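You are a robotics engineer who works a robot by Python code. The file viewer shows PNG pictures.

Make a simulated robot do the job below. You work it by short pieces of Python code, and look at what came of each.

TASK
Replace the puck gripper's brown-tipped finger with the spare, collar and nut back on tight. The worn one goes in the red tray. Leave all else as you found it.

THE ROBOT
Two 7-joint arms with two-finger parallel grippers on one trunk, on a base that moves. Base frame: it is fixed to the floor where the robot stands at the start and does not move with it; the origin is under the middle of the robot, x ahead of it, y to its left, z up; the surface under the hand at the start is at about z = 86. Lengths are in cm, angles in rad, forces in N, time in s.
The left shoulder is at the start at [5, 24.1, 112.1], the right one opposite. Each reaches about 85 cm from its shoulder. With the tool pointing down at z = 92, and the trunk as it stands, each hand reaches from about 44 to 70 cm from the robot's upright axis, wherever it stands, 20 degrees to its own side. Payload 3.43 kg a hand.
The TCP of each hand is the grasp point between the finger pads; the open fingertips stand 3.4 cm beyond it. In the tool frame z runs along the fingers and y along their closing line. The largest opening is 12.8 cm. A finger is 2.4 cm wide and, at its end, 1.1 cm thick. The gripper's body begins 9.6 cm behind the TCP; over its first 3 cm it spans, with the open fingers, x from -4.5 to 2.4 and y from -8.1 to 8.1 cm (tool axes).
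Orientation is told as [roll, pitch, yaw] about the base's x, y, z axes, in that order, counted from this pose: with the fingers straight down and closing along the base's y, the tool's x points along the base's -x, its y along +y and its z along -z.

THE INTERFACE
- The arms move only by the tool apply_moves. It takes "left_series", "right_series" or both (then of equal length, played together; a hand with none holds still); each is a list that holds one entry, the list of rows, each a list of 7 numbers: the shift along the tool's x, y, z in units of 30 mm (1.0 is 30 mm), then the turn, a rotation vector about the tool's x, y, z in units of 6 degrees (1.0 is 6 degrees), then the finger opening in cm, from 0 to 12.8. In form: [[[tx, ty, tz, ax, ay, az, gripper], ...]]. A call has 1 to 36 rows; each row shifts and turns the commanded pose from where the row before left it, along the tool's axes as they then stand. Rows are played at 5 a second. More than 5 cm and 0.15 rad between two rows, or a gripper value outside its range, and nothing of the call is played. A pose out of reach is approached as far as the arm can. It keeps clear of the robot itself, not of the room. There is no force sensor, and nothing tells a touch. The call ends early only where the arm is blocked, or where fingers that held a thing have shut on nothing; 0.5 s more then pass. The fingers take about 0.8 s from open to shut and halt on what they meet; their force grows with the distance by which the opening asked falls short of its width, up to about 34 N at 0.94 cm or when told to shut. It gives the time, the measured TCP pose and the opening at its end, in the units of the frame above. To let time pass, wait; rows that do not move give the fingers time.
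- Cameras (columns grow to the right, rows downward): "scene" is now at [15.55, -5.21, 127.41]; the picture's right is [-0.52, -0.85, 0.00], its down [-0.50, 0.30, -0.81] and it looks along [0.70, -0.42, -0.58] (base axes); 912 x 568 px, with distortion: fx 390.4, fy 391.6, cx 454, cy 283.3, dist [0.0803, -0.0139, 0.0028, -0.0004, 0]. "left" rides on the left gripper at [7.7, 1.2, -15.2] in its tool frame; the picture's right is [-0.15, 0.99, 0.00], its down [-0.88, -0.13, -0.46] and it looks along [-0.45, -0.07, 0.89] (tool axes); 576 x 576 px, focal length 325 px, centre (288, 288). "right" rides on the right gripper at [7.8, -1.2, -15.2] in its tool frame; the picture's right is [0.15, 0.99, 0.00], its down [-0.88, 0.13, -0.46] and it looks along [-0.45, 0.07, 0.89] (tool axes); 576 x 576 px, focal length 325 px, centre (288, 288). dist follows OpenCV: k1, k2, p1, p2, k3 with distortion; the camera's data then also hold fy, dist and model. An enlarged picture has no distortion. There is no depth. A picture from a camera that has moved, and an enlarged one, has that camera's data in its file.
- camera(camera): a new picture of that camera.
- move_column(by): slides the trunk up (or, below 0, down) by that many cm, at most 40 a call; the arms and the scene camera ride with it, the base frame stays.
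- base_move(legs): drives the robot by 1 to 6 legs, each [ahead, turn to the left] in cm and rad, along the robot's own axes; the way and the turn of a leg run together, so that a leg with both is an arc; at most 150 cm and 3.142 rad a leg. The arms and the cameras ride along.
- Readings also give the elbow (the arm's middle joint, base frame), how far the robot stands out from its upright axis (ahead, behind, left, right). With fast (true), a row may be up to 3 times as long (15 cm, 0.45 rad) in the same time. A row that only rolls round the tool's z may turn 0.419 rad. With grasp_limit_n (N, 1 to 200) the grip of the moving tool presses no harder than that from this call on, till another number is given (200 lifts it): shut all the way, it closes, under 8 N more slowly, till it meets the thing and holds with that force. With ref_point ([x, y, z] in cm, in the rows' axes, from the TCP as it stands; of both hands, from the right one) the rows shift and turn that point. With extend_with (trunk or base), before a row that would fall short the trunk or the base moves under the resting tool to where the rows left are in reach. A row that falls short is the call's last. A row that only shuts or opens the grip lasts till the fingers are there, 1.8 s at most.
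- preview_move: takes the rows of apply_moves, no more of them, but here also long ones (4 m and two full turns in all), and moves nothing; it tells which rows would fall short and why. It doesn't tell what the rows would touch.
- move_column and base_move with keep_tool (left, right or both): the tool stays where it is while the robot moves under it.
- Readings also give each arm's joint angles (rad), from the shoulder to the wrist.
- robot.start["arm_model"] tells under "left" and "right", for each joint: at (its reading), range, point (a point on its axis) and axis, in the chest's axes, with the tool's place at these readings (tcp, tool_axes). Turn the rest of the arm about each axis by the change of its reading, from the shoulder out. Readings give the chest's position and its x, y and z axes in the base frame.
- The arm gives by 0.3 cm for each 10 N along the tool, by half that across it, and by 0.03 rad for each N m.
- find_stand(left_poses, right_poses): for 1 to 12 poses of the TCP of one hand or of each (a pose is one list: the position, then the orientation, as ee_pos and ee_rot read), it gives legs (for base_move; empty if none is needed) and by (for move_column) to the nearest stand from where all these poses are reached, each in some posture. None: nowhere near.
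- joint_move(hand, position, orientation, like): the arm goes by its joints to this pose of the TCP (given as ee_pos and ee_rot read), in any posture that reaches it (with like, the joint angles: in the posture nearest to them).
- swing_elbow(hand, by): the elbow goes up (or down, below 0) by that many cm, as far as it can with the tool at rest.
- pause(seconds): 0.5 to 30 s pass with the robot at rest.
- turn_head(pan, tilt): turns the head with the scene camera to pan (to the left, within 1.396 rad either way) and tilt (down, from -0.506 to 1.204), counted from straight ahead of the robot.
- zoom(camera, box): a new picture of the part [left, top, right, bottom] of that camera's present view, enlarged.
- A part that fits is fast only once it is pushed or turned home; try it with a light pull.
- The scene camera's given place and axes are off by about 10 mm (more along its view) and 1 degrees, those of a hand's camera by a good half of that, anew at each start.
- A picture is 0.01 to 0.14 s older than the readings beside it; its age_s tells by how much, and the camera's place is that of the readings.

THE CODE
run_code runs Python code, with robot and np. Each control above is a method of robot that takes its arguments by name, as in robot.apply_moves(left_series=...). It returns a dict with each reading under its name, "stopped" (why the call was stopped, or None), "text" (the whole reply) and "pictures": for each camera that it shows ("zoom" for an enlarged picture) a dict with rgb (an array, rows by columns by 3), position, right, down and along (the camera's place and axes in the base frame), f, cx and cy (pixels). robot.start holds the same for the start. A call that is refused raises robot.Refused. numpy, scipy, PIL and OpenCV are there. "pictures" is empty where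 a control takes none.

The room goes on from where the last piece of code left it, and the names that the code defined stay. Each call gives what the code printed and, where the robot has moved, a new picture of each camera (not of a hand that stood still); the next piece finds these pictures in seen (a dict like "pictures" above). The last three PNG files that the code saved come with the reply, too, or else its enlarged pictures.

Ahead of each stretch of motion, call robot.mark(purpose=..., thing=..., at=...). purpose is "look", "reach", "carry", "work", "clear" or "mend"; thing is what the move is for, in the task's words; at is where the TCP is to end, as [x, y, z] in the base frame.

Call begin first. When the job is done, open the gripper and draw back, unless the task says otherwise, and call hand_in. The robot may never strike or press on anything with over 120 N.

Request:
begin()

```text
The code runs in /workdir/runs/start0.
time_s: 0.0
left_ee_pos: [36.99, -4.88, 111.96]
left_ee_rot: [0.0, 0.0, 0.002]
left_grip_width: 12.82
left_joint angles: [1.976, 0.024, -1.278, 1.405, -1.197, 1.913, -1.634]
left_elbow: [33.47, 22.95, 124.96]
right_ee_pos: [29.83, -32.44, 111.75]
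right_ee_rot: [-0.002, 0.001, -0.002]
right_grip_width: 12.78
right_joint angles: [-0.021, 2.079, 0.606, 2.051, -0.841, 1.772, -2.416]
right_elbow: [7.06, -50.52, 127.89]
trunk travel left (down, up): [-29.2, 10.9]
robot x, y, heading: [-0.26, -0.17, 0.002]
stands out: [41.5, 28.0, 29.8, 58.0]
chest position: [0.08, -0.0, 112.07]
chest axes: [[1.0, 0.0, 0.0], [0.0, 1.0, 0.0], [0.0, 0.0, 1.0]]
head pan, tilt: [-0.546, 0.618]
at 0 s; pictures: scene, right, left
```

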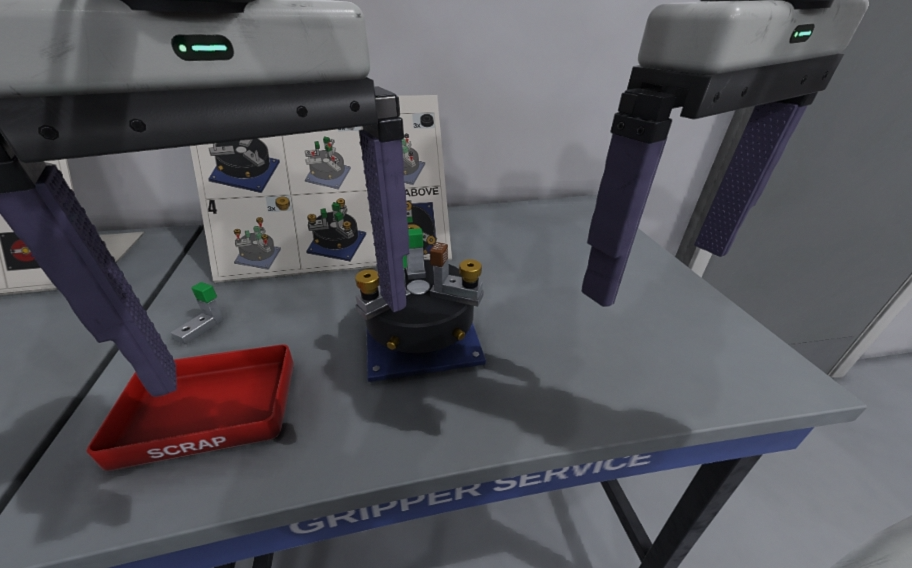

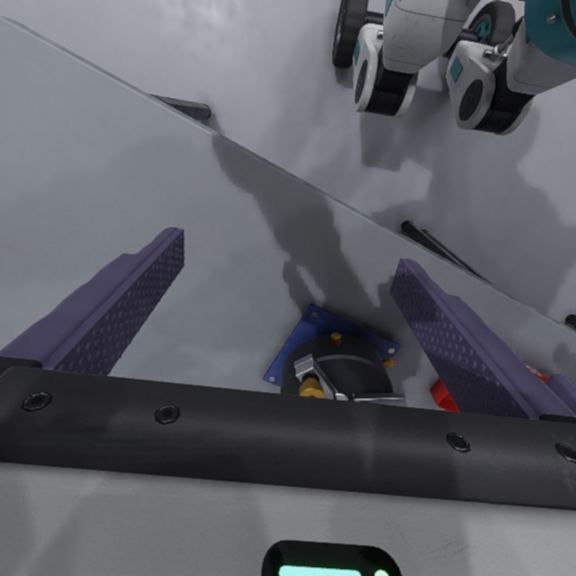

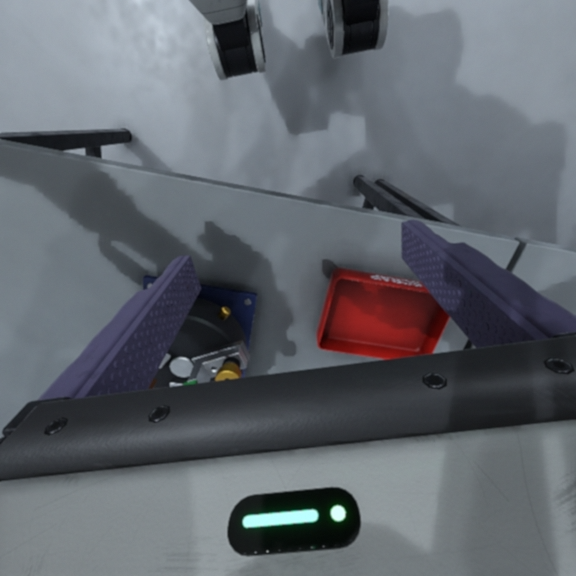

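```python
from PIL import Image
import cv2
def sv(p,name):
    Image.fromarray(np.asarray(p['rgb']).astype(np.uint8)).save(name)
def zm(cam,box,name=None):
    r=robot.zoom(camera=cam,box=box)
    p=r['pictures']['zoom']
    if name: sv(p,name)
    return p
z1=zm('scene',[345,210,505,390],'z1.png')
z2=zm('scene',[180,90,460,290],'z2.png')
z3=zm('scene',[150,265,250,355],'z3.png')
print({k:v for k,v in z1.items() if k!='rgb'}, z1['rgb'].shape)
print(robot.start.keys())
print(robot.start['arm_model'])
for c,p in robot.start['pictures'].items(): print(c,{k:v for k,v in p.items() if k!='rgb'})
```

```text
{'position': array([ 15.55,  -5.21, 127.41]), 'right': array([-0.5201, -0.8541,  0.    ]), 'down': array([-0.4953,  0.3016, -0.8147]), 'along': array([ 0.6959, -0.4237, -0.5799]), 'f': 1251.0, 'cx': 547.7, 'cy': 233.6, 'age_s': 0.029} (572, 912, 3)
dict_keys(['stopped', 'text', 'time_s', 'left_ee_pos', 'left_ee_rot', 'left_grip_width', 'left_joint angles', 'left_elbow', 'right_ee_pos', 'right_ee_rot', 'right_grip_width', 'right_joint angles', 'right_elbow', 'trunk travel left (down, up)', 'robot x, y, heading', 'stands out', 'chest position', 'chest axes', 'head pan, tilt', 'pictures', 'arm_model'])
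{'left': {'at': [1.97589, 0.02409, -1.27776, 1.40464, -1.19782, 1.91306, -1.63433], 'range': [[-1.15192, 2.96706], [-0.40143, 2.56563], [-2.56563, 2.56563], [0.03491, 2.51327], [-2.86234, 2.86234], [-2.00713, 2.00713], [-3.00197, 3.00197]], 'point': [[5.0, 17.67, 0.0], [5.0, 24.11, 0.0], [13.54, 24.34, 3.66], [33.3, 22.95, 12.76], [35.72, 14.29, 16.67], [36.96, -4.88, 23.53], [36.96, -4.89, 18.03]], 'axis': [[0.0, -1.0, 0.0], [-0.3941, 0.0, 0.9191], [-0.9188, -0.0242, -0.394], [0.3837, -0.2888, -0.8771], [-0.0606, 0.9399, -0.336], [0.9979, 0.0643, 0.0], [0.0, 0.0004, 1.0]], 'slides': [False, False, False, False, False, False, False], 'tcp': [36.96, -4.89, -0.07], 'tool_axes': [[-1.0, -0.0009, 0.0], [-0.0009, 1.0, -0.0004], [0.0, -0.0004, -1.0]]}, 'right': {'at': [-0.02129, 2.07869, 0.60493, 2.05163, -0.84177, 1.77168, -2.41571], 'range': [[-1.15192, 2.96706], [-0.40143, 2.56563], [-2.56563, 2.56563], [0.03491, 2.51327], [-2.86234, 2.86234], [-2.00713, 2.00713], [-3.00197, 3.00197]], 'point': [[5.0, -17.68, 0.0], [5.0, -24.12, 0.0], [5.1, -32.24, 4.52], [6.99, -50.65, 16.03], [14.82, -45.71, 19.26], [29.79, -32.46, 23.34], [29.79, -32.46, 17.84]], 'axis': [[0.0, -1.0, 0.0], [-0.9998, 0.0, 0.0212], [0.0103, -0.8737, 0.4863], [-0.5533, 0.4001, 0.7306], [0.7337, 0.6493, 0.2001], [-0.6627, 0.7489, -0.0003], [0.0005, 0.0001, -1.0]], 'slides': [False, False, False, False, False, False, False], 'tcp': [29.8, -32.46, -0.26], 'tool_axes': [[-1.0, 0.0014, -0.0005], [0.0014, 1.0, 0.0001], [0.0005, 0.0001, -1.0]]}}
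scene {'position': array([ 15.55,  -5.21, 127.41]), 'right': array([-0.5201, -0.8541,  0.    ]), 'down': array([-0.4953,  0.3016, -0.8147]), 'along': array([ 0.6959, -0.4237, -0.5799]), 'f': 390.4, 'cx': 454.0, 'cy': 283.3, 'fy': 391.6, 'dist': array([ 0.0803, -0.0139,  0.0028, -0.0004,  0.    ]), 'model': 'radial', 'age_s': 0.029}
right {'position': array([ 21.97, -33.42, 126.92]), 'right': array([-1.437e-01,  9.896e-01,  8.000e-04]), 'down': array([0.8808, 0.1275, 0.4561]), 'along': array([ 0.4513,  0.0663, -0.8899]), 'f': 325.4, 'cx': 288.0, 'cy': 288.0, 'age_s': 0.035}
left {'position': array([ 29.15,  -3.69, 127.36]), 'right': array([ 1.450e-01,  9.895e-01, -1.000e-04]), 'down': array([ 0.8806, -0.129 ,  0.4558]), 'along': array([ 0.451 , -0.0662, -0.8901]), 'f': 325.4, 'cx': 288.0, 'cy': 288.0, 'age_s': 0.028}
at 0 s; pictures: z1.png, z2.png, z3.png
```

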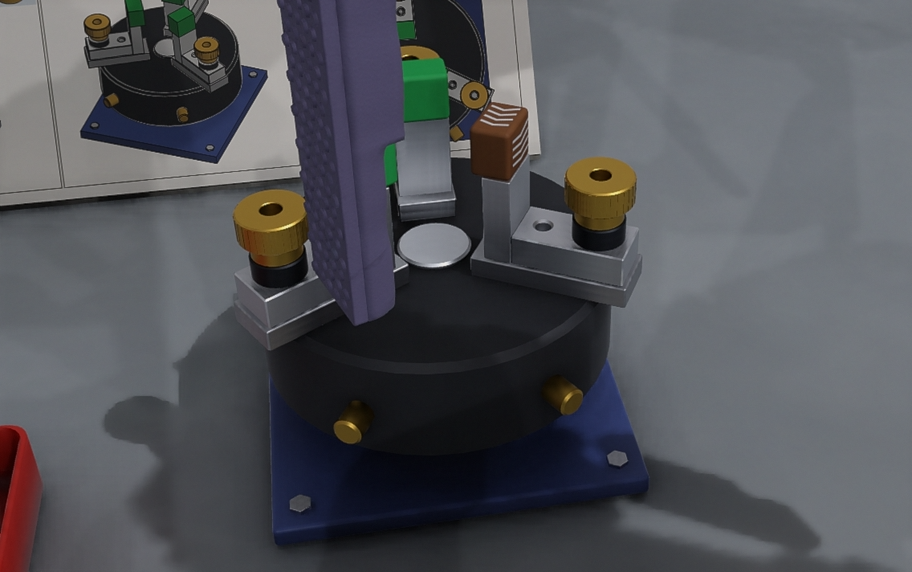

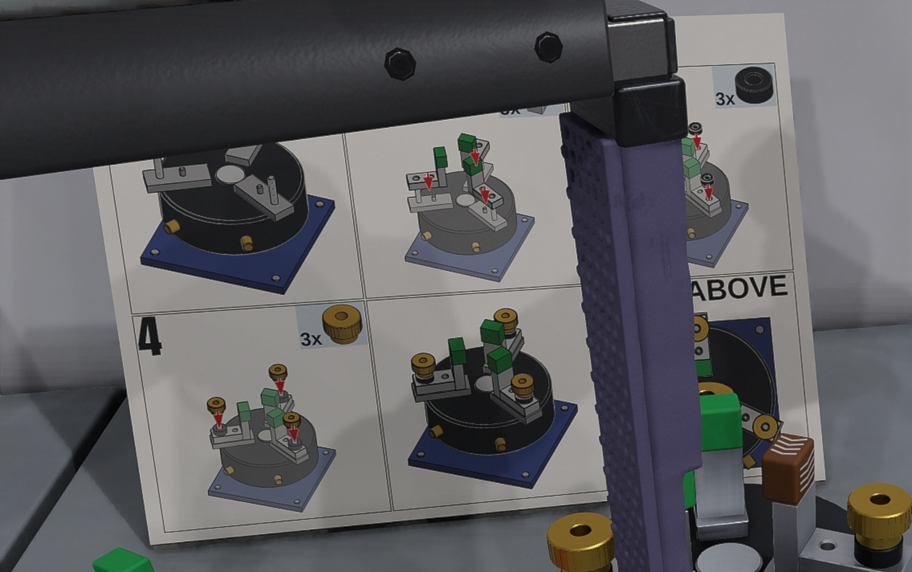

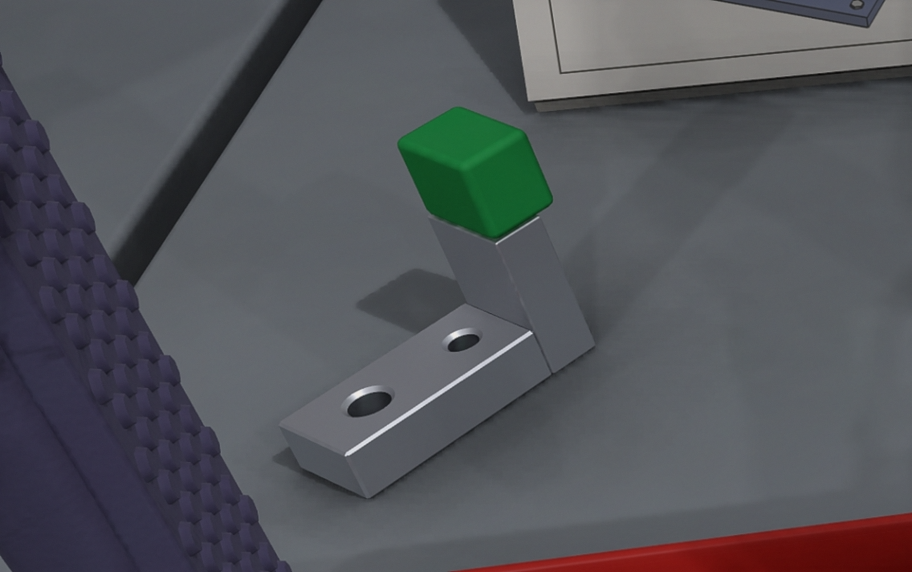

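```python
z4=zm('scene',[420,235,496,311],'z4.png')
z5=zm('scene',[200,130,370,200],'z5.png')
z6=zm('right',[250,290,410,410],'z6.png')
for z in (z4,z5,z6): print({k:v for k,v in z.items() if k!='rgb'}, z['rgb'].shape)
```

```text
{'position': array([ 15.55,  -5.21, 127.41]), 'right': array([-0.5201, -0.8541,  0.    ]), 'down': array([-0.4953,  0.3016, -0.8147]), 'along': array([ 0.6959, -0.4237, -0.5799]), 'f': 2947.5, 'cx': 425.9, 'cy': 363.3, 'age_s': 0.029} (572, 912, 3)
{'position': array([ 15.55,  -5.21, 127.41]), 'right': array([-0.5201, -0.8541,  0.    ]), 'down': array([-0.4953,  0.3016, -0.8147]), 'along': array([ 0.6959, -0.4237, -0.5799]), 'f': 2182.2, 'cx': 1375.2, 'cy': 934.1, 'age_s': 0.029} (572, 912, 3)
{'position': array([ 21.97, -33.42, 126.92]), 'right': array([-1.437e-01,  9.896e-01,  8.000e-04]), 'down': array([0.8808, 0.1275, 0.4561]), 'along': array([ 0.4513,  0.0663, -0.8899]), 'f': 1171.5, 'cx': 136.8, 'cy': 64.8, 'age_s': 0.035} (576, 576, 3)
at 0 s; pictures: z4.png, z5.png, z6.png
```

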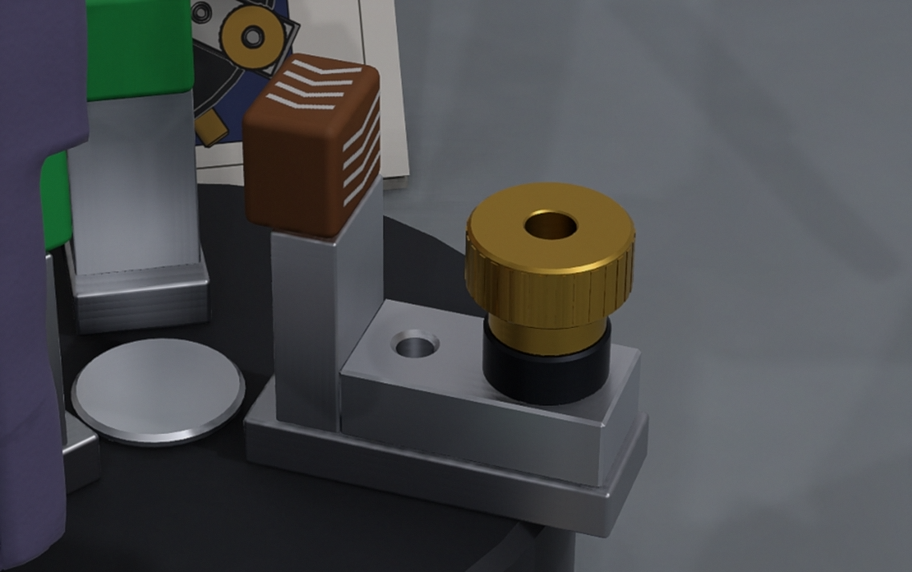

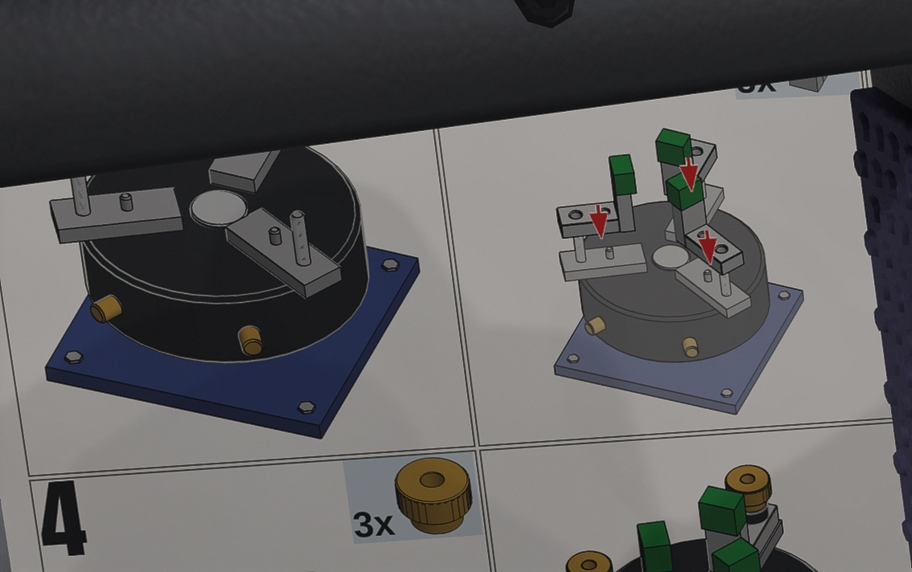

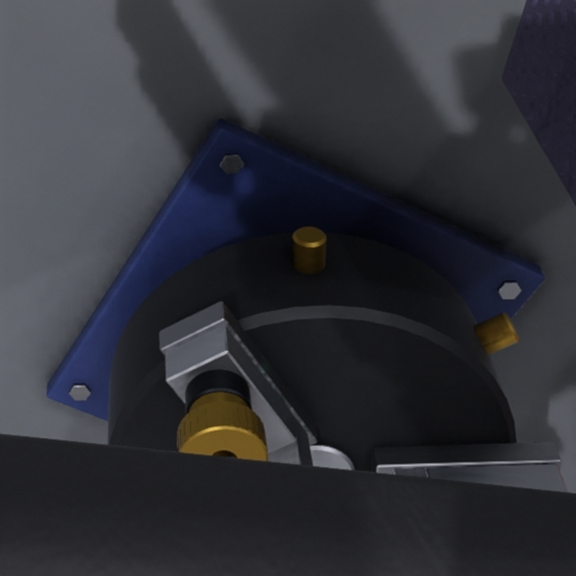

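```python
z7=zm('left',[135,265,275,405],'z7.png')
z8=zm('scene',[380,90,470,280],'z8.png')
z9=zm('scene',[0,140,200,320],'z9.png')
for z in (z7,z8,z9): print({k:v for k,v in z.items() if k!='rgb'}, z['rgb'].shape)
```

```text
{'position': array([ 29.15,  -3.69, 127.36]), 'right': array([ 1.450e-01,  9.895e-01, -1.000e-04]), 'down': array([ 0.8806, -0.129 ,  0.4558]), 'along': array([ 0.451 , -0.0662, -0.8901]), 'f': 1338.8, 'cx': 629.5, 'cy': 94.6, 'age_s': 0.028} (576, 576, 3)
{'position': array([ 15.55,  -5.21, 127.41]), 'right': array([-0.5201, -0.8541,  0.    ]), 'down': array([-0.4953,  0.3016, -0.8147]), 'along': array([ 0.6959, -0.4237, -0.5799]), 'f': 1195.6, 'cx': 544.4, 'cy': 581.7, 'age_s': 0.029} (572, 912, 3)
{'position': array([ 15.55,  -5.21, 127.41]), 'right': array([-0.5201, -0.8541,  0.    ]), 'down': array([-0.4953,  0.3016, -0.8147]), 'along': array([ 0.6959, -0.4237, -0.5799]), 'f': 1286.7, 'cx': 1446.1, 'cy': 455.9, 'age_s': 0.029} (572, 912, 3)
at 0 s; pictures: z7.png, z8.png, z9.png
```

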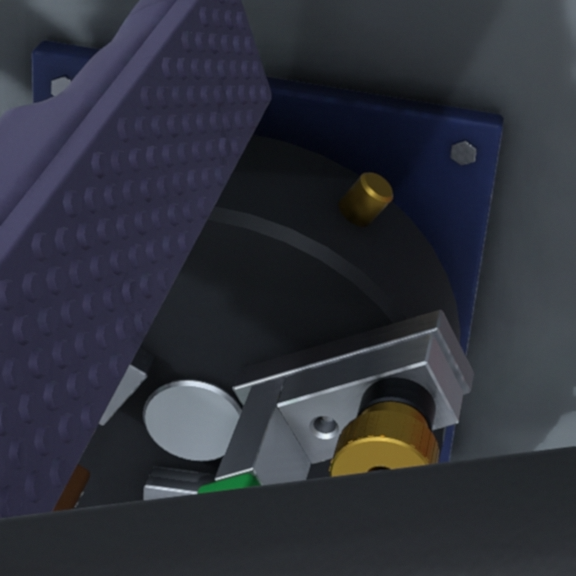

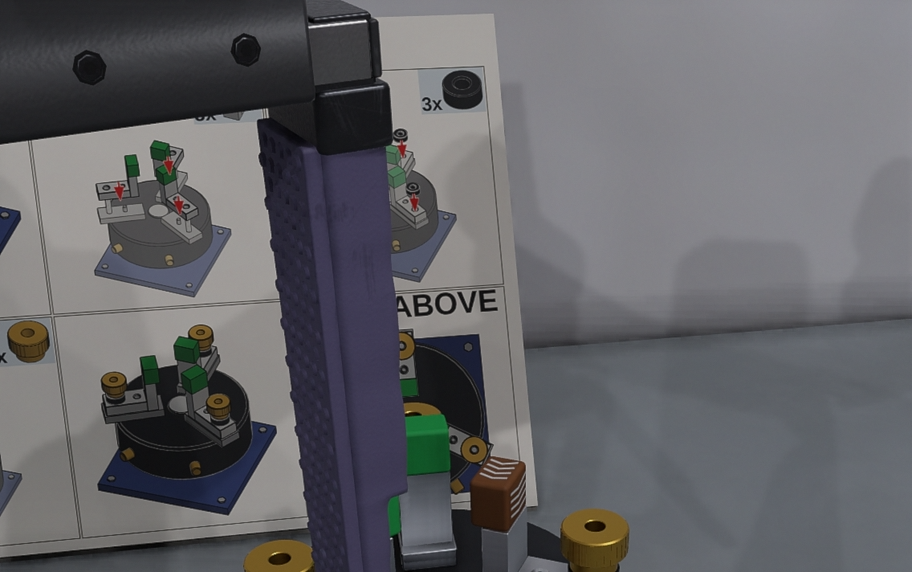

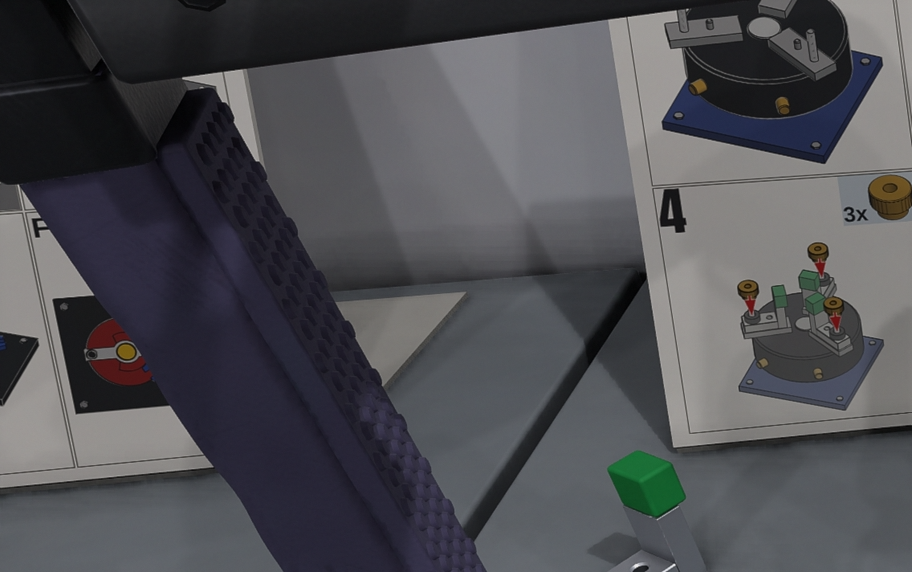

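```python
from scipy.spatial.transform import Rotation as Ro
from scipy.optimize import least_squares
np.set_printoptions(precision=3,suppress=True,linewidth=150)
def ray(p,u,v):
    if 'dist' in p:
        K=np.array([[p['f'],0,p['cx']],[0,p['fy'],p['cy']],[0,0,1]])
        x,y=cv2.undistortPoints(np.array([[[u,v]]],float),K,np.array(p['dist']))[0,0]
    else: x,y=(u-p['cx'])/p['f'],(v-p['cy'])/p['f']
    d=np.array(p['along'])+x*np.array(p['right'])+y*np.array(p['down'])
    return np.array(p['position'],float),d/np.linalg.norm(d)
def onz(p,u,v,z):
    o,d=ray(p,u,v); return o+d*(z-o[2])/d[2]
def proj(p,P):
    q=np.asarray(P,float)-p['position']
    z=q@p['along']
    return np.stack([p['cx']+p['f']*(q@p['right'])/z,p['cy']+p['f']*(q@p['down'])/z],-1)
def tri(*obs):
    A=np.zeros((3,3));b=np.zeros(3);L=[]
    for p,u,v in obs:
        o,d=ray(p,u,v);M=np.eye(3)-np.outer(d,d);A+=M;b+=M@o;L.append((M,o))
    P=np.linalg.solve(A,b)
    return P,[round(float(np.linalg.norm(M@(P-o))),2) for M,o in L]
print('boltA',tri((z1,617,458),(z6,231,163),(z7,62,88)))
print('boltB',tri((z1,300,503),(z6,510,290),(z7,463,152)),tri((z6,510,290),(z7,463,152)))
print('portR',tri((z1,571,403),(z6,309,237)))
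print('portL',tri((z1,348,432),(z7,376,186)))
print('disc',tri((z1,434,244),(z7,195,421)))
print('nut',tri((z4,550,225),(z6,224,459)))
print('nutL',tri((z1,271,209),(z7,380,474)))
print('jaw corner',tri((z4,608,497),(z6,224,317)))
print('finger corner',tri((z4,602,425),(z6,227,354)))
print('plate corners',tri((z1,276,537),(z6,541,274),(z7,501,122)),tri((z1,647,481),(z6,221,126),(z7,33,52)))
for n,uv in dict(a=(367,498),b=(595,345),c=(299,465)).items(): print(n,onz(z3,*uv,86))
S=robot.start['pictures']['scene']
for uv in [(88,451),(276,415),(289,346),(140,366)]: print(onz(S,*uv,89))
for uv in [(866,408),(590,196),(0,565),(212,281),(452,260),(201,227)]: print(onz(S,*uv,86))
```

```text
boltA (array([ 45.934, -26.233,  88.272]), [1.28, 0.56, 1.18])
boltB (array([ 50.185, -13.678,  88.572]), [1.34, 0.61, 1.28]) (array([ 51.229, -12.843,  86.292]), [0.11, 0.11])
portR (array([ 44.539, -24.177,  94.476]), [0.42, 0.42])
portL (array([ 47.609, -14.948,  94.729]), [1.24, 1.24])
disc (array([ 54.061, -21.847,  96.387]), [1.33, 1.33])
nut (array([ 47.378, -27.114, 102.141]), [0.44, 0.44])
nutL (array([ 51.386, -14.453, 102.489]), [1.3, 1.3])
jaw corner (array([ 45.54 , -27.163,  97.985]), [0.43, 0.43])
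finger corner (array([ 45.798, -27.121,  99.327]), [0.37, 0.37])
plate corners (array([ 49.594, -12.33 ,  87.955]), [1.33, 0.57, 1.29]) (array([ 44.612, -26.877,  87.838]), [1.22, 0.58, 1.12])
a [72.654  5.914 86.   ]
b [75.873  0.742 86.   ]
c [74.745  7.217 86.   ]
[56.088 13.789 89.   ]
[50.267 -2.73  89.   ]
[60.829 -6.367 89.   ]
[67.062  9.922 89.   ]
[ 17.414 -64.66   86.   ]
[ 80.375 -86.431  86.   ]
[49.987 20.092 86.   ]
[88.562  1.225 86.   ]
[ 72.282 -39.284  86.   ]
[112.771   1.09   86.   ]
at 0 s; pictures: none, as the robot has not moved
```

```python
def grid(p,step=50):
    im=np.asarray(p['rgb']).astype(np.uint8).copy()
    return im
def bright(p,g=0.6):
    return (255*(np.asarray(p['rgb'])/255.)**g).astype(np.uint8)
a1=zm('left',[140,220,236,316]);a2=zm('left',[370,195,466,291])
b1=zm('right',[125,200,221,296]);b2=zm('right',[360,230,456,326])
Image.fromarray(np.vstack([np.hstack([bright(a1),bright(a2)]),np.hstack([bright(b1),bright(b2)])])).save('c1.png')
s1=zm('scene',[120,330,200,410]);s2=zm('scene',[360,245,440,325]);s3=zm('scene',[560,240,640,320]);s4=zm('scene',[680,195,760,275])
Image.fromarray(np.vstack([bright(s1),bright(s2)])).save('c2.png')
Image.fromarray(np.vstack([bright(s3),bright(s4)])).save('c3.png')
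```

```text
at 0 s; pictures: c1.png, c2.png, c3.png
```

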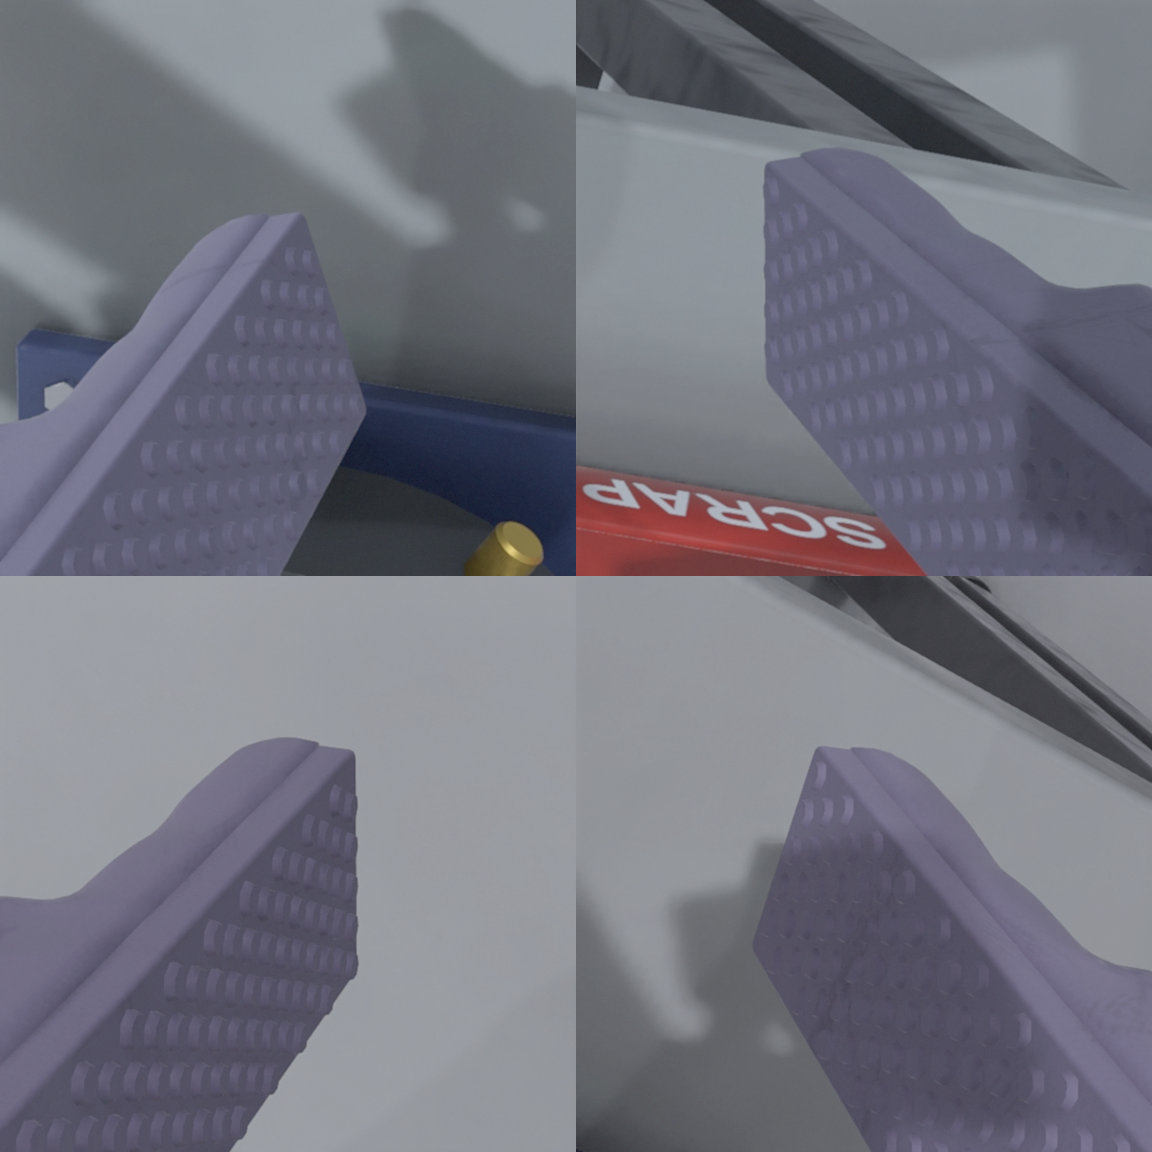

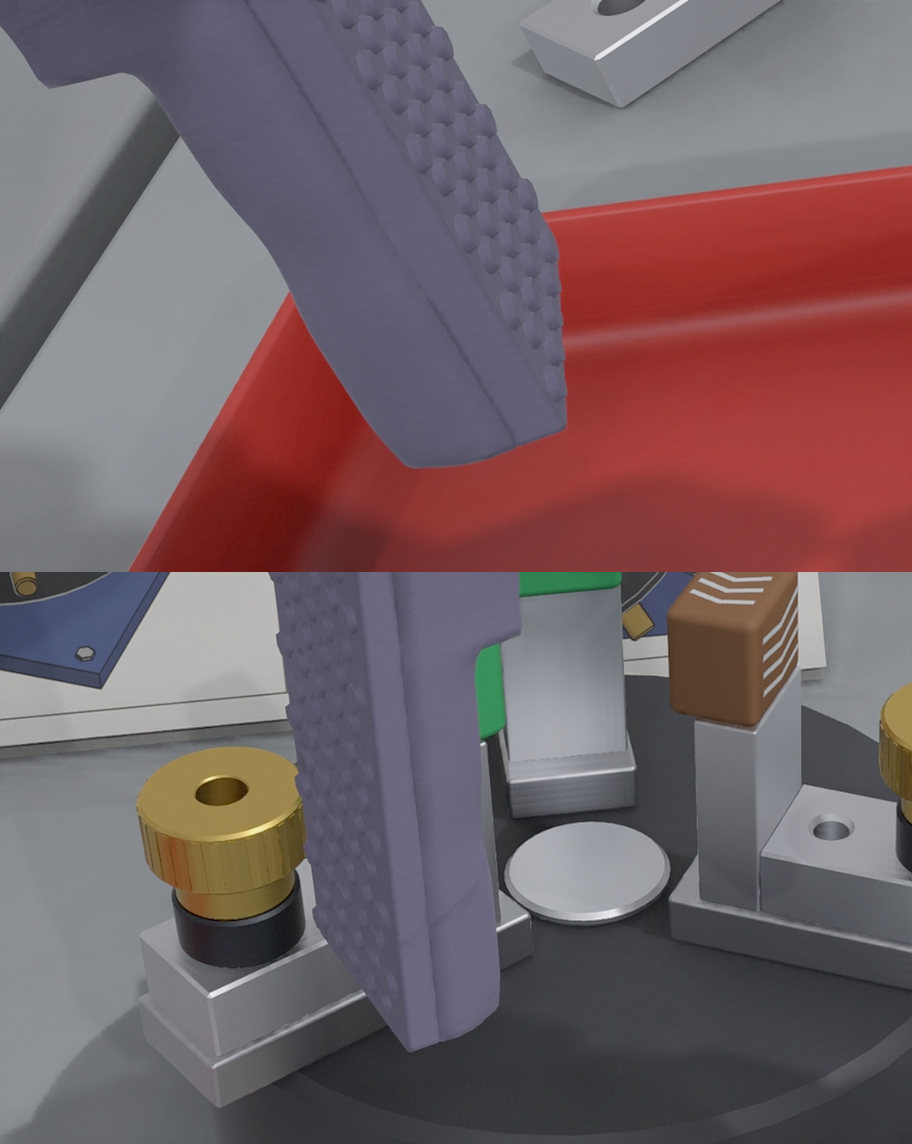

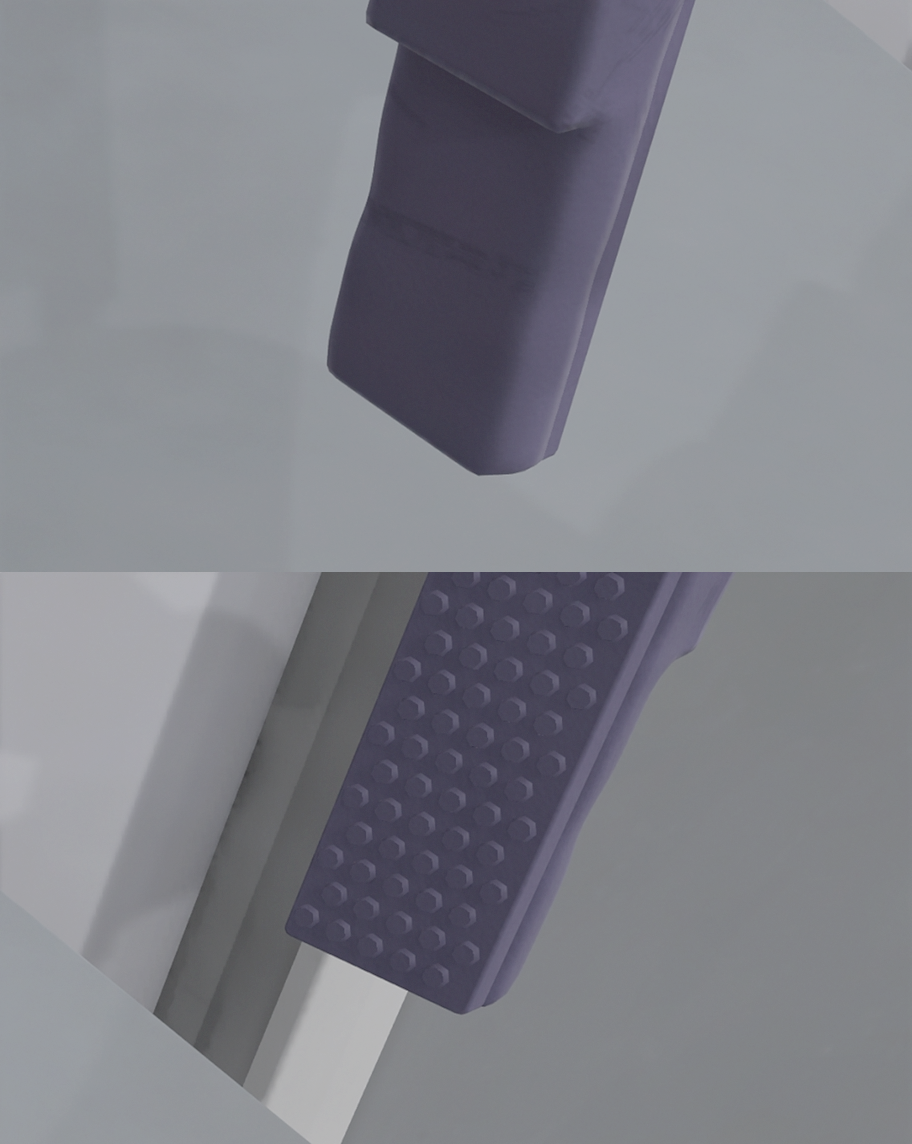

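```python
def tiles(cam,pts,half=48,crop=140,g=0.5):
    out=[];ims=[]
    W,H=(912,568) if cam=='scene' else (576,576)
    full=robot.camera(camera=cam)['pictures'][cam]
    for u,v in pts:
        l=int(np.clip(u-half,0,W-2*half));t=int(np.clip(v-half,0,H-2*half))
        p=zm(cam,[l,t,l+2*half,t+2*half])
        o,d=ray(full,u,v);c=proj(p,o+20*d)
        x0,y0=int(c[0])-crop,int(c[1])-crop
        im=cv2.warpAffine(bright(p,g),np.float32([[1,0,-x0],[0,1,-y0]]),(2*crop,2*crop))
        q=dict(p);q['rgb']=im;q['cx']=p['cx']-x0;q['cy']=p['cy']-y0;out.append(q);ims.append(im)
    return out,np.hstack(ims)
tL,i1=tiles('left',[(56,426),(159,413),(434,381),(559,367)])
tR,i2=tiles('right',[(37,401),(167,413),(458,441),(569,451)])
tSL,i3=tiles('scene',[(48,132),(137,125),(302,111),(354,106)])
tSR,i4=tiles('scene',[(717,99),(745,89),(803,76),(822,72)])
Image.fromarray(np.vstack([i1,i2,i3,i4])).save('c1.png')
r=robot.camera(camera='left');print({k:v for k,v in r.items() if k!='pictures'})
```

```text
{'stopped': None, 'text': 'taken', 'taken': ''}
at 0 s; pictures: c1.png
```

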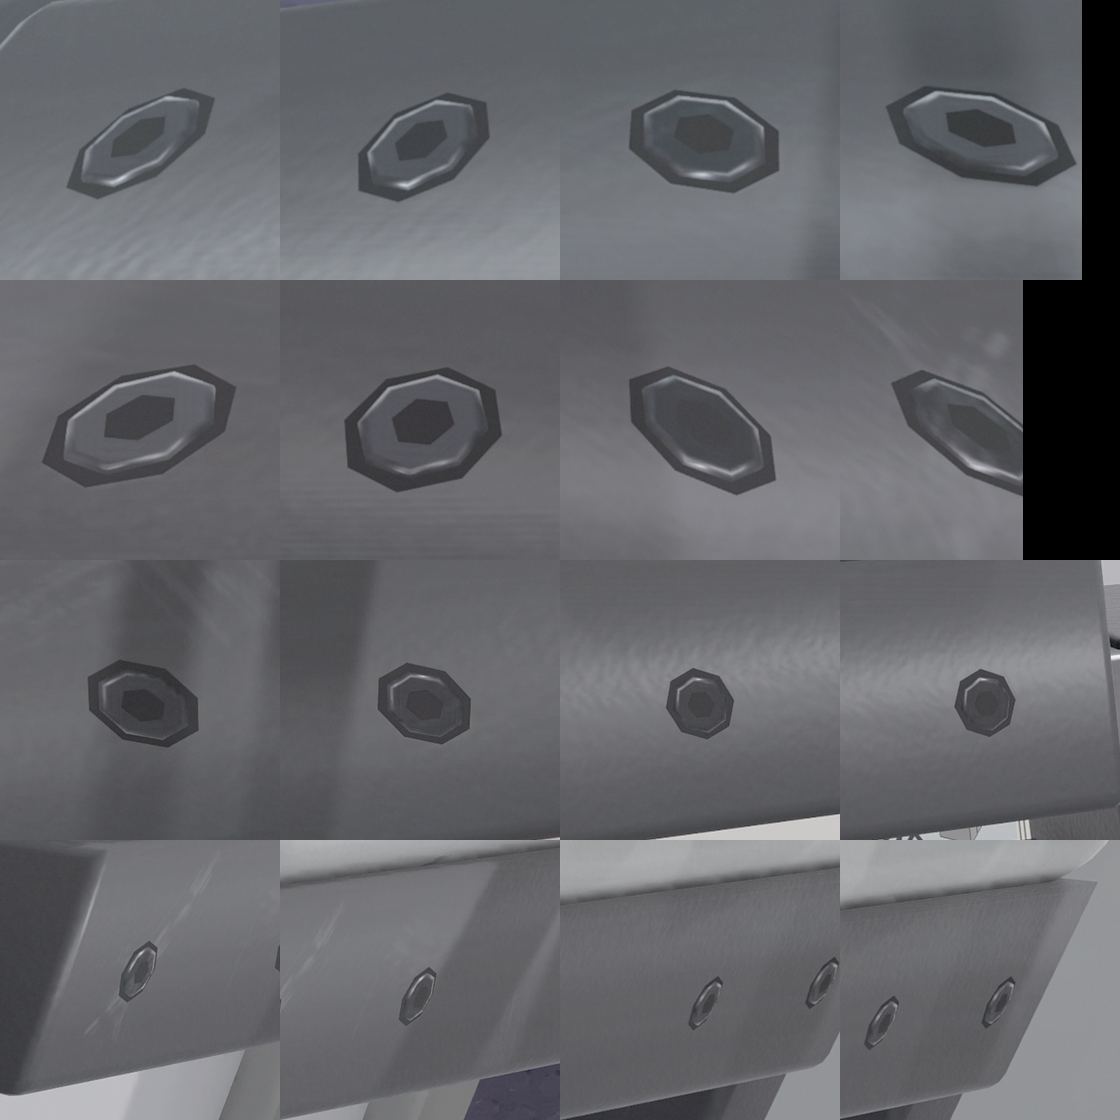

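```python
R0=np.diag([-1.,1,-1])
def Rof(rpy): return Ro.from_euler('xyz',rpy).as_matrix()@R0
def rpyof(R): return Ro.from_matrix(R@R0.T).as_euler('xyz')
def pose(st,h): return np.array(st[h+'_ee_pos'],float),Rof(st[h+'_ee_rot'])
ST0=robot.start
CAL={'scene':np.zeros(6),'left':np.zeros(6),'right':np.zeros(6)}
def cor(p,cam,c=None):
    c=CAL[cam] if c is None else c
    R=np.array([p['right'],p['down'],p['along']]).T
    q=dict(p);q['position']=np.array(p['position'])+R@c[:3]
    R=R@Ro.from_rotvec(c[3:]).as_matrix()
    q['right'],q['down'],q['along']=R.T
    return q
# tool obs: (cam,pic,state,hand,name,u,v)
TO=[]
for p,n,uv in zip(tL,['s-2','s-1','s+1','s+2'],[(138,137),(141,140),(144,133),(141,130)]): TO.append(('left',p,ST0,'left',n,*uv))
for p,n,uv in zip(tR,['s-2','s-1','s+1','s+2'],[(140,137),(143,142),(141,144),(139,146)]): TO.append(('right',p,ST0,'right',n,*uv))
for p,n,uv in zip(tSL,['s+2','s+1','s-1','s-2'],[(142,145),(143,145),(139,145),(145,144)]): TO.append(('scene',p,ST0,'left',n,*uv))
for p,n,uv in zip(tSR,['s+2','s+1','s-1','s-2'],[(140,131),(139,156),(148,164),(161,163)]): TO.append(('scene',p,ST0,'right',n,*uv))
TO+=[('left',a1,ST0,'left','p-n',303,212),('left',a1,ST0,'left','p-f',367,409),('left',a2,ST0,'left','p+n',189,163),('left',a2,ST0,'left','p+f',191,378),
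('right',b1,ST0,'right','p-n',355,175),('right',b1,ST0,'right','p-f',355,399),('right',b2,ST0,'right','p+n',242,170),('right',b2,ST0,'right','p+f',176,368),
('scene',s1,ST0,'left','p+n',568,430),('scene',s2,ST0,'left','p-n',409,480),('scene',s2,ST0,'left','p-f',313,346),('scene',s4,ST0,'right','p-n',463,444),('scene',s4,ST0,'right','p-f',284,362),('scene',s3,ST0,'right','p+n',556,454)]
WO=[('scene',z1,'bA',617,458),('right',z6,'bA',231,163),('left',a1,'bA',61,399),
('scene',z1,'bB',300,503),('right',z6,'bB',510,290),('left',z7,'bB',463,152),
('scene',z1,'pR',571,403),('right',z6,'pR',309,237),('scene',z1,'pL',348,432),('left',z7,'pL',376,186),
('scene',z4,'disc',158,386),('left',z7,'disc',195,422),
('scene',z4,'nut',550,225),('right',z6,'nut',224,460),('scene',z4,'jc',608,497),('right',z6,'jc',224,317),('scene',z4,'fc',602,425),('right',z6,'fc',227,354),
('scene',s2,'nutL',222,218),('left',z7,'nutL',380,476),('scene',s2,'fcL',212,422),('left',z7,'fcL',426,363)]
def tpt(n,g,w):
    s=1 if n[1]=='+' else -1
    if n[0]=='s': return np.array([g[0],s*(g[1] if n[2]=='1' else g[2]),g[3]])
    return np.array([g[4]*(1 if n[2]=='n' else -1),s*(w/2+g[5]),g[6]])
G0=np.array([1.6,3.3,5.9,-8.8,1.2,0.05,3.4]);GS=np.array([3,3,3,3,.05,.08,.05])
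def bundle(verbose=True):
    names=sorted({o[2] for o in WO})
    P0=[tri(*[(cor(o[1],o[0]),o[3],o[4]) for o in WO if o[2]==n])[0] for n in names]
    x0=np.concatenate([CAL['scene'],CAL['left'],CAL['right'],G0,np.ravel(P0)])
    def f(x):
        C=dict(scene=x[:6],left=x[6:12],right=x[12:18]);g=x[18:25];P=dict(zip(names,x[25:].reshape(-1,3)));r=[]
        for cam,p,st,h,n,u,v in TO:
            t,R=pose(st,h);w=st[h+'_grip_width'];w=12.8 if w>12.7 else w
            X=t+R@tpt(n,g,w)
            r+=list((proj(cor(p,cam,C[cam]),X)-[u,v])/p['f']/(0.001 if cam==h else 0.003))
        for cam,p,n,u,v in WO: r+=list((proj(cor(p,cam,C[cam]),P[n])-[u,v])/p['f']/0.002)
        for c,s in (('scene',1),('left',.6),('right',.6)): r+=list(C[c][:3]/s)+list(C[c][3:]/(s*.0175))
        r+=list((g-G0)/GS)
        return np.array(r)
    s=least_squares(f,x0);x=s.x
    sd=np.sqrt(np.diag(np.linalg.inv(s.jac.T@s.jac)))
    CAL.update(scene=x[:6],left=x[6:12],right=x[12:18])
    P=dict(zip(names,x[25:].reshape(-1,3)))
    if verbose:
        print(CAL,sd[:18],x[18:25],s.cost)
        for i,n in enumerate(names): print(n,P[n],sd[25+3*i:28+3*i])
        for i,o in enumerate(TO+WO):
            if np.abs(s.fun[2*i:2*i+2]).max()>1.8: print('res',o[0],o[-3],s.fun[2*i:2*i+2])
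    return P,x[18:25]
P,G=bundle()
```

```text
{'scene': array([-0.832,  1.282, -0.42 , -0.003, -0.004, -0.008]), 'left': array([-0.385,  0.461,  0.081,  0.002, -0.01 ,  0.013]), 'right': array([-0.333,  0.034,  0.278, -0.006, -0.004,  0.005])} [0.097 0.146 0.067 0.005 0.003 0.002 0.017 0.101 0.079 0.005 0.001 0.001 0.018 0.099 0.078 0.005 0.001 0.001] [  2.385   2.914   5.315 -10.51    1.166   0.079   3.398] 12.033352835739864
bA [ 46.626 -26.558  86.859] [0.145 0.077 0.197]
bB [ 51.264 -13.666  86.829] [0.158 0.063 0.215]
disc [ 55.53  -22.463  94.367] [0.424 0.259 0.481]
fc [ 47.905 -27.159  96.657] [0.158 0.07  0.192]
fcL [ 52.812 -14.015  96.495] [0.353 0.136 0.403]
jc [ 47.62  -27.209  95.194] [0.161 0.072 0.2  ]
nut [ 49.633 -27.156  99.674] [0.159 0.067 0.183]
nutL [ 53.949 -15.084  99.72 ] [0.369 0.15  0.377]
pL [ 49.574 -15.548  91.454] [0.311 0.149 0.437]
pR [ 46.508 -23.993  91.457] [0.163 0.073 0.212]
res right p-f [ 0.861 -1.836]
at 0 s; pictures: none, as the robot has not moved
```

```python
c4=cor(z4,'scene');c3=cor(z3,'scene');cS=cor(S,'scene')
def zat(p,u,v,xy):
    o,d=ray(p,u,v);t=((np.array(xy[:2])-o[:2])@d[:2])/(d[:2]@d[:2]);return o+t*d
F={n:onz(c4,*uv,96.65) for n,uv in dict(oc_near=(602,425),oc_far=(641,350),in_near=(342,372),in_far=(387,300),pin=(414,344)).items()}
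print(F)
print('w',np.linalg.norm(F['oc_near']-F['oc_far']),'len',np.linalg.norm(F['oc_near']-F['in_near']))
d=F['in_near']-F['oc_near'];print('dir',np.arctan2(d[1],d[0]));d=F['in_far']-F['oc_far'];print('dir',np.arctan2(d[1],d[0]));d=F['pin']-P['nut'];print('dir',np.arctan2(d[1],d[0]),np.linalg.norm(d[:2]))
print('foot bottom',zat(c4,599,481,F['oc_near']))
print('post top',zat(c4,334,243,F['in_near']),'tip top',zat(c4,332,131,F['in_near']))
print('nut dia',np.linalg.norm(onz(c4,465,230,99.6)-onz(c4,636,230,99.6)))
print('collar dia',np.linalg.norm(onz(c4,483,366,96.7)-onz(c4,609,366,96.7)), 'hub',np.linalg.norm(onz(c4,489,322,97.8)-onz(c4,606,322,97.8)))
n=P['nut'];v=(c4['position']-n)[:2];v/=np.linalg.norm(v)
print('knurl bottom',zat(c4,549,327,n[:2]+1.4*v),'hub bottom',zat(c4,547,354,n[:2]+1.0*v),'collar top',zat(c4,547,362,n[:2]+1.1*v),'collar bot',zat(c4,546,404,n[:2]+1.1*v))
for zt in (85.7,86):
  Q={n:onz(c3,*uv,zt+1.4) for n,uv in dict(oc_near=(346,455),oc_far=(279,425),in_near=(531,333),in_far=(467,304),pin=(462,340),hole=(367,402)).items()}
  print(Q);print('w',np.linalg.norm(Q['oc_near']-Q['oc_far']),'len',np.linalg.norm(Q['oc_near']-Q['in_near']),np.linalg.norm(Q['pin']-Q['hole']))
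  d=Q['in_near']-Q['oc_near'];print('dir',np.arctan2(d[1],d[0]), zat(c3,367,498,Q['oc_near']),zat(c3,496,243,Q['in_near']),zat(c3,463,167,Q['in_near']), np.linalg.norm(onz(c3,553,374,zt)-onz(c3,595,346,zt)))
for uv in [(88,451),(276,415),(289,346),(140,366)]: print(onz(cS,*uv,89))
for uv in [(866,408),(590,196),(0,565),(212,281),(452,260),(201,227)]: print(onz(cS,*uv,86))
```

```text
{'oc_near': array([ 47.843, -27.146,  96.65 ]), 'oc_far': array([ 49.329, -28.956,  96.65 ]), 'in_near': array([ 51.421, -24.104,  96.65 ]), 'in_far': array([ 52.939, -25.894,  96.65 ]), 'pin': array([ 51.512, -25.612,  96.65 ])}
w 2.3422709348556765 len 4.696293323848572
dir 0.7045681303866255
dir 0.7036601753813053
dir 0.6878383091229746 2.432003790444979
foot bottom [ 47.846 -27.142  95.447]
post top [ 51.47  -24.015  99.331] tip top [ 51.471 -24.013 101.529]
nut dia 2.8743622098818733
collar dia 2.194308124100889 hub 2.0043989501841772
knurl bottom [ 48.452 -26.403  98.575] hub bottom [ 48.794 -26.612  97.739] collar top [ 48.708 -26.56   97.644] collar bot [ 48.704 -26.566  96.763]
{'oc_near': array([70.669,  7.315, 87.1  ]), 'oc_far': array([72.563,  8.576, 87.1  ]), 'in_near': array([73.212,  3.361, 87.1  ]), 'in_far': array([75.18 ,  4.582, 87.1  ]), 'pin': array([73.758,  4.786, 87.1  ]), 'hole': array([72.429,  6.823, 87.1  ])}
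w 2.2751604501815184 len 4.701154517364575 2.432571286172109
dir -0.9991759712920482 [70.664  7.341 85.791] [73.225  3.259 89.776] [73.228  3.237 91.962] 1.161267902526376
{'oc_near': array([70.247,  7.229, 87.4  ]), 'oc_far': array([72.126,  8.481, 87.4  ]), 'in_near': array([72.771,  3.305, 87.4  ]), 'in_far': array([74.724,  4.517, 87.4  ]), 'pin': array([73.313,  4.72 , 87.4  ]), 'hole': array([71.993,  6.741, 87.4  ])}
w 2.2578848746490667 len 4.665458067934801 2.41410047063511
dir -0.9991759712920472 [70.241  7.256 86.1  ] [72.783  3.204 90.056] [72.786  3.183 92.225] 1.152752008408917
[54.176 14.811 89.   ]
[48.702 -1.309 89.   ]
[58.98  -4.767 89.   ]
[64.833 11.122 89.   ]
[ 17.195 -62.469  86.   ]
[ 78.903 -82.872  86.   ]
[48.251 20.948 86.   ]
[85.797  2.839 86.   ]
[ 70.519 -36.808  86.   ]
[109.078   2.889  86.   ]
at 0 s; pictures: none, as the robot has not moved
```

```python
cL=cor(ST0['pictures']['left'],'left');cR=cor(ST0['pictures']['right'],'right')
print(tri((cL,238,48),(cR,385,88)),tri((cL,358,22),(cR,497,105)))
print('leg feet',tri((cL,128,135),(cR,205,112)),tri((cL,358,182),(cR,408,228)))
print('edge',onz(cL,0,141,85.8),onz(cL,520,240,85.8),onz(cR,0,17,85.8),onz(cR,400,237,85.8))
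# finger profile
t,R=pose(ST0,'left');cs=cor(s1,'scene');cs2=cor(s2,'scene')
def onplane(p,u,v,P0,n):
    o,d=ray(p,u,v);return o+d*((P0-o)@n)/(d@n)
for uv in [(568,430),(410,467),(310,340),(268,252),(135,73),(50,87)]: print(R.T@(onplane(cs,*uv,t+R[:,0]*1.0,R[:,0])-t))
for uv in [(409,480),(498,436),(497,340),(477,240),(476,82),(520,63)]: print(R.T@(onplane(cs2,*uv,t+R[:,0]*.9,R[:,0])-t))
def rows_between(t0,Ra,t1,Rb,g):
    return list(Ra.T@(t1-t0)/3)+list(Ro.from_matrix(Ra.T@Rb).as_rotvec()/np.radians(6))+[g]
def Ry(y): return Rof([0,0,y])
def prev(h,wps,stand=(0,0,0,0),st=None):
    t,R=pose(st or ST0,h);rows=[];y0=rpyof(R)[2]
    Z=Ro.from_euler('z',-stand[2]).as_matrix()
    for x,y,z,yaw in wps:
        t1=Z@(np.array([x,y,z])-[stand[0],stand[1],stand[3]]);y1=yaw-stand[2]
        n=int(abs(y1-y0)/1.5)+1;ta=t.copy()
        for i in range(1,n+1):
            tt=ta+(t1-ta)*i/n;RR=Ry(y0+(y1-y0)*i/n);rows.append(rows_between(t,R,tt,RR,5));t,R=tt,RR
        y0=y1
    return robot.preview_move(**{h+'_series':[[[float(a) for a in r] for r in rows]]})
r=prev('left',[(54,-23,110,.7),(51.3,-25.8,99,.7),(51.3,-25.8,108,.7),(57,5,100,0),(73.5,5,95,-1),(73.5,5,89.4,-1)],(11,-2,-.37,0));print(r)
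```

```text
(array([ 13.226, -12.828,  39.955]), [0.23, 0.23]) (array([13.086, 13.27 , 40.98 ]), [0.28, 0.28])
leg feet (array([ 24.178, -63.31 ,  -4.661]), [0.03, 0.03]) (array([53.062, 17.696,  3.443]), [0.1, 0.1])
edge [ 26.044 -37.873  85.8  ] [48.355 24.068 85.8  ] [ 17.258 -63.186  85.8  ] [ 33.77  -17.339  85.8  ]
[1.    6.514 3.578]
[1.    7.521 3.392]
[1.    7.611 1.89 ]
[1.    7.532 0.995]
[ 1.     7.611 -0.818]
[ 1.     8.057 -0.903]
[ 0.9   -6.59   3.657]
[ 0.9   -7.597  3.498]
[ 0.9   -7.675  2.292]
[ 0.9   -7.554  1.025]
[ 0.9   -7.683 -0.744]
[ 0.9   -8.145 -0.81 ]
{'stopped': None, 'text': 'left hand would fall short: row 5, 6 (row 5: joint 7 at its end (1 is at the shoulder); short by 2.2 cm and 0.14 rad; another posture of the arm reaches the last pose; with extend_with the robot looks for a place from which the rows are in reach)', 'left hand would fall short': 'row 5, 6 (row 5: joint 7 at its end (1 is at the shoulder); short by 2.2 cm and 0.14 rad; another posture of the arm reaches the last pose; with extend_with the robot looks for a place from which the rows are in reach)', 'pictures': {}}
at 0 s; pictures: scene
```

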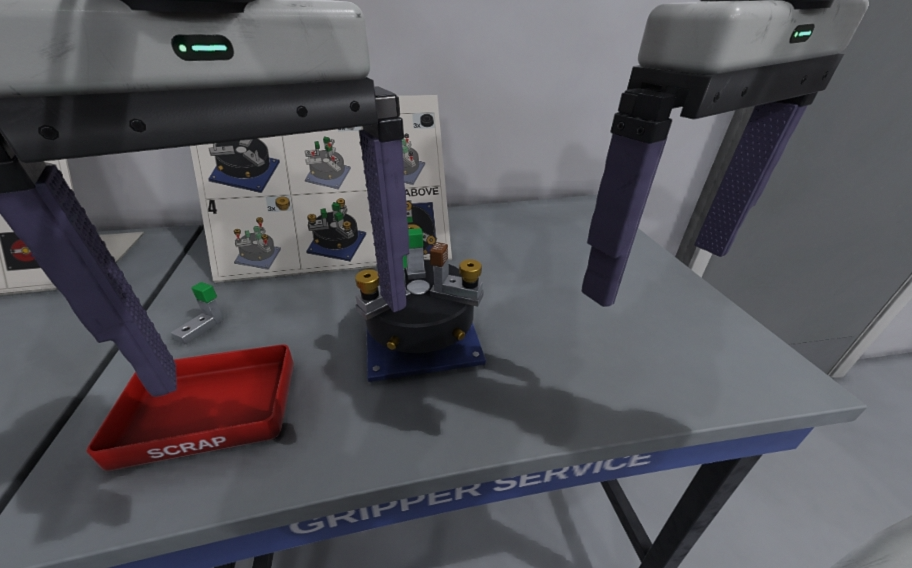

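```python
LW=[(54,-23,110,.7),(51.3,-25.8,99,.7),(51.3,-25.8,108,.7),(57,5,96,0),(57,5,90,-.3),(60,5,98,-.5),(73.5,5,95,-1.05),(73.5,5,89.4,-1.05),(73.5,5,100,-1.05),(51.3,-25.8,110,.7),(51.3,-25.8,99,.7)]
for stand in [(14,0,-.37,0),(14,0,-.55,0),(14,0,-.7,0),(16,2,-.55,0),(12,0,-.55,0),(12,0,-.7,0),(10,0,-.7,0),(14,0,-.55,5),(14,0,-.55,-5),(14,-2,-.55,0),(14,-3,-.7,0)]:
    r=prev('left',LW,stand);print(stand,r['text'][:170])
```

```text
(14, 0, -0.37, 0) left hand would fall short: row 7, 8, 9 (row 7: joint 7 at its end (1 is at the shoulder); short by 1.8 cm and 0.07 rad; another posture of the arm reaches the last pose;
(14, 0, -0.55, 0) left hand would fall short: row 7, 8, 9 (row 7: joint 7 at its end (1 is at the shoulder); short by 0.7 cm and 0.035 rad; another posture of the arm reaches the last pose
(14, 0, -0.7, 0) every row is in reach
(16, 2, -0.55, 0) every row is in reach
(12, 0, -0.55, 0) left hand would fall short: row 7, 8, 9 (row 7: joint 7 at its end (1 is at the shoulder); short by 1.5 cm and 0.07 rad; another posture of the arm reaches the last pose;
(12, 0, -0.7, 0) left hand would fall short: row 7, 8, 9 (row 7: joint 7 at its end (1 is at the shoulder); short by 1.2 cm and 0.052 rad; another posture of the arm reaches the last pose
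(10, 0, -0.7, 0) left hand would fall short: row 7, 8, 9 (row 7: joint 7 at its end (1 is at the shoulder); short by 2.1 cm and 0.087 rad; another posture of the arm reaches the last pose
(14, 0, -0.55, 5) left hand would fall short: row 7, 8, 9 (row 7: joint 7 at its end (1 is at the shoulder); short by 0.6 cm and 0.017 rad; another posture of the arm reaches the last pose
(14, 0, -0.55, -5) left hand would fall short: row 7, 8, 9 (row 7: joint 7 at its end (1 is at the shoulder); short by 0.7 cm and 0.035 rad; another posture of the arm reaches the last pose
(14, -2, -0.55, 0) left hand would fall short: row 7, 8, 9 (row 7: joint 7 at its end (1 is at the shoulder); short by 1.1 cm and 0.052 rad; another posture of the arm reaches the last pose
(14, -3, -0.7, 0) left hand would fall short: row 7, 8, 9 (row 7: joint 7 at its end (1 is at the shoulder); short by 1.2 cm and 0.052 rad; another posture of the arm reaches the last pose
at 0 s; pictures: scene
```

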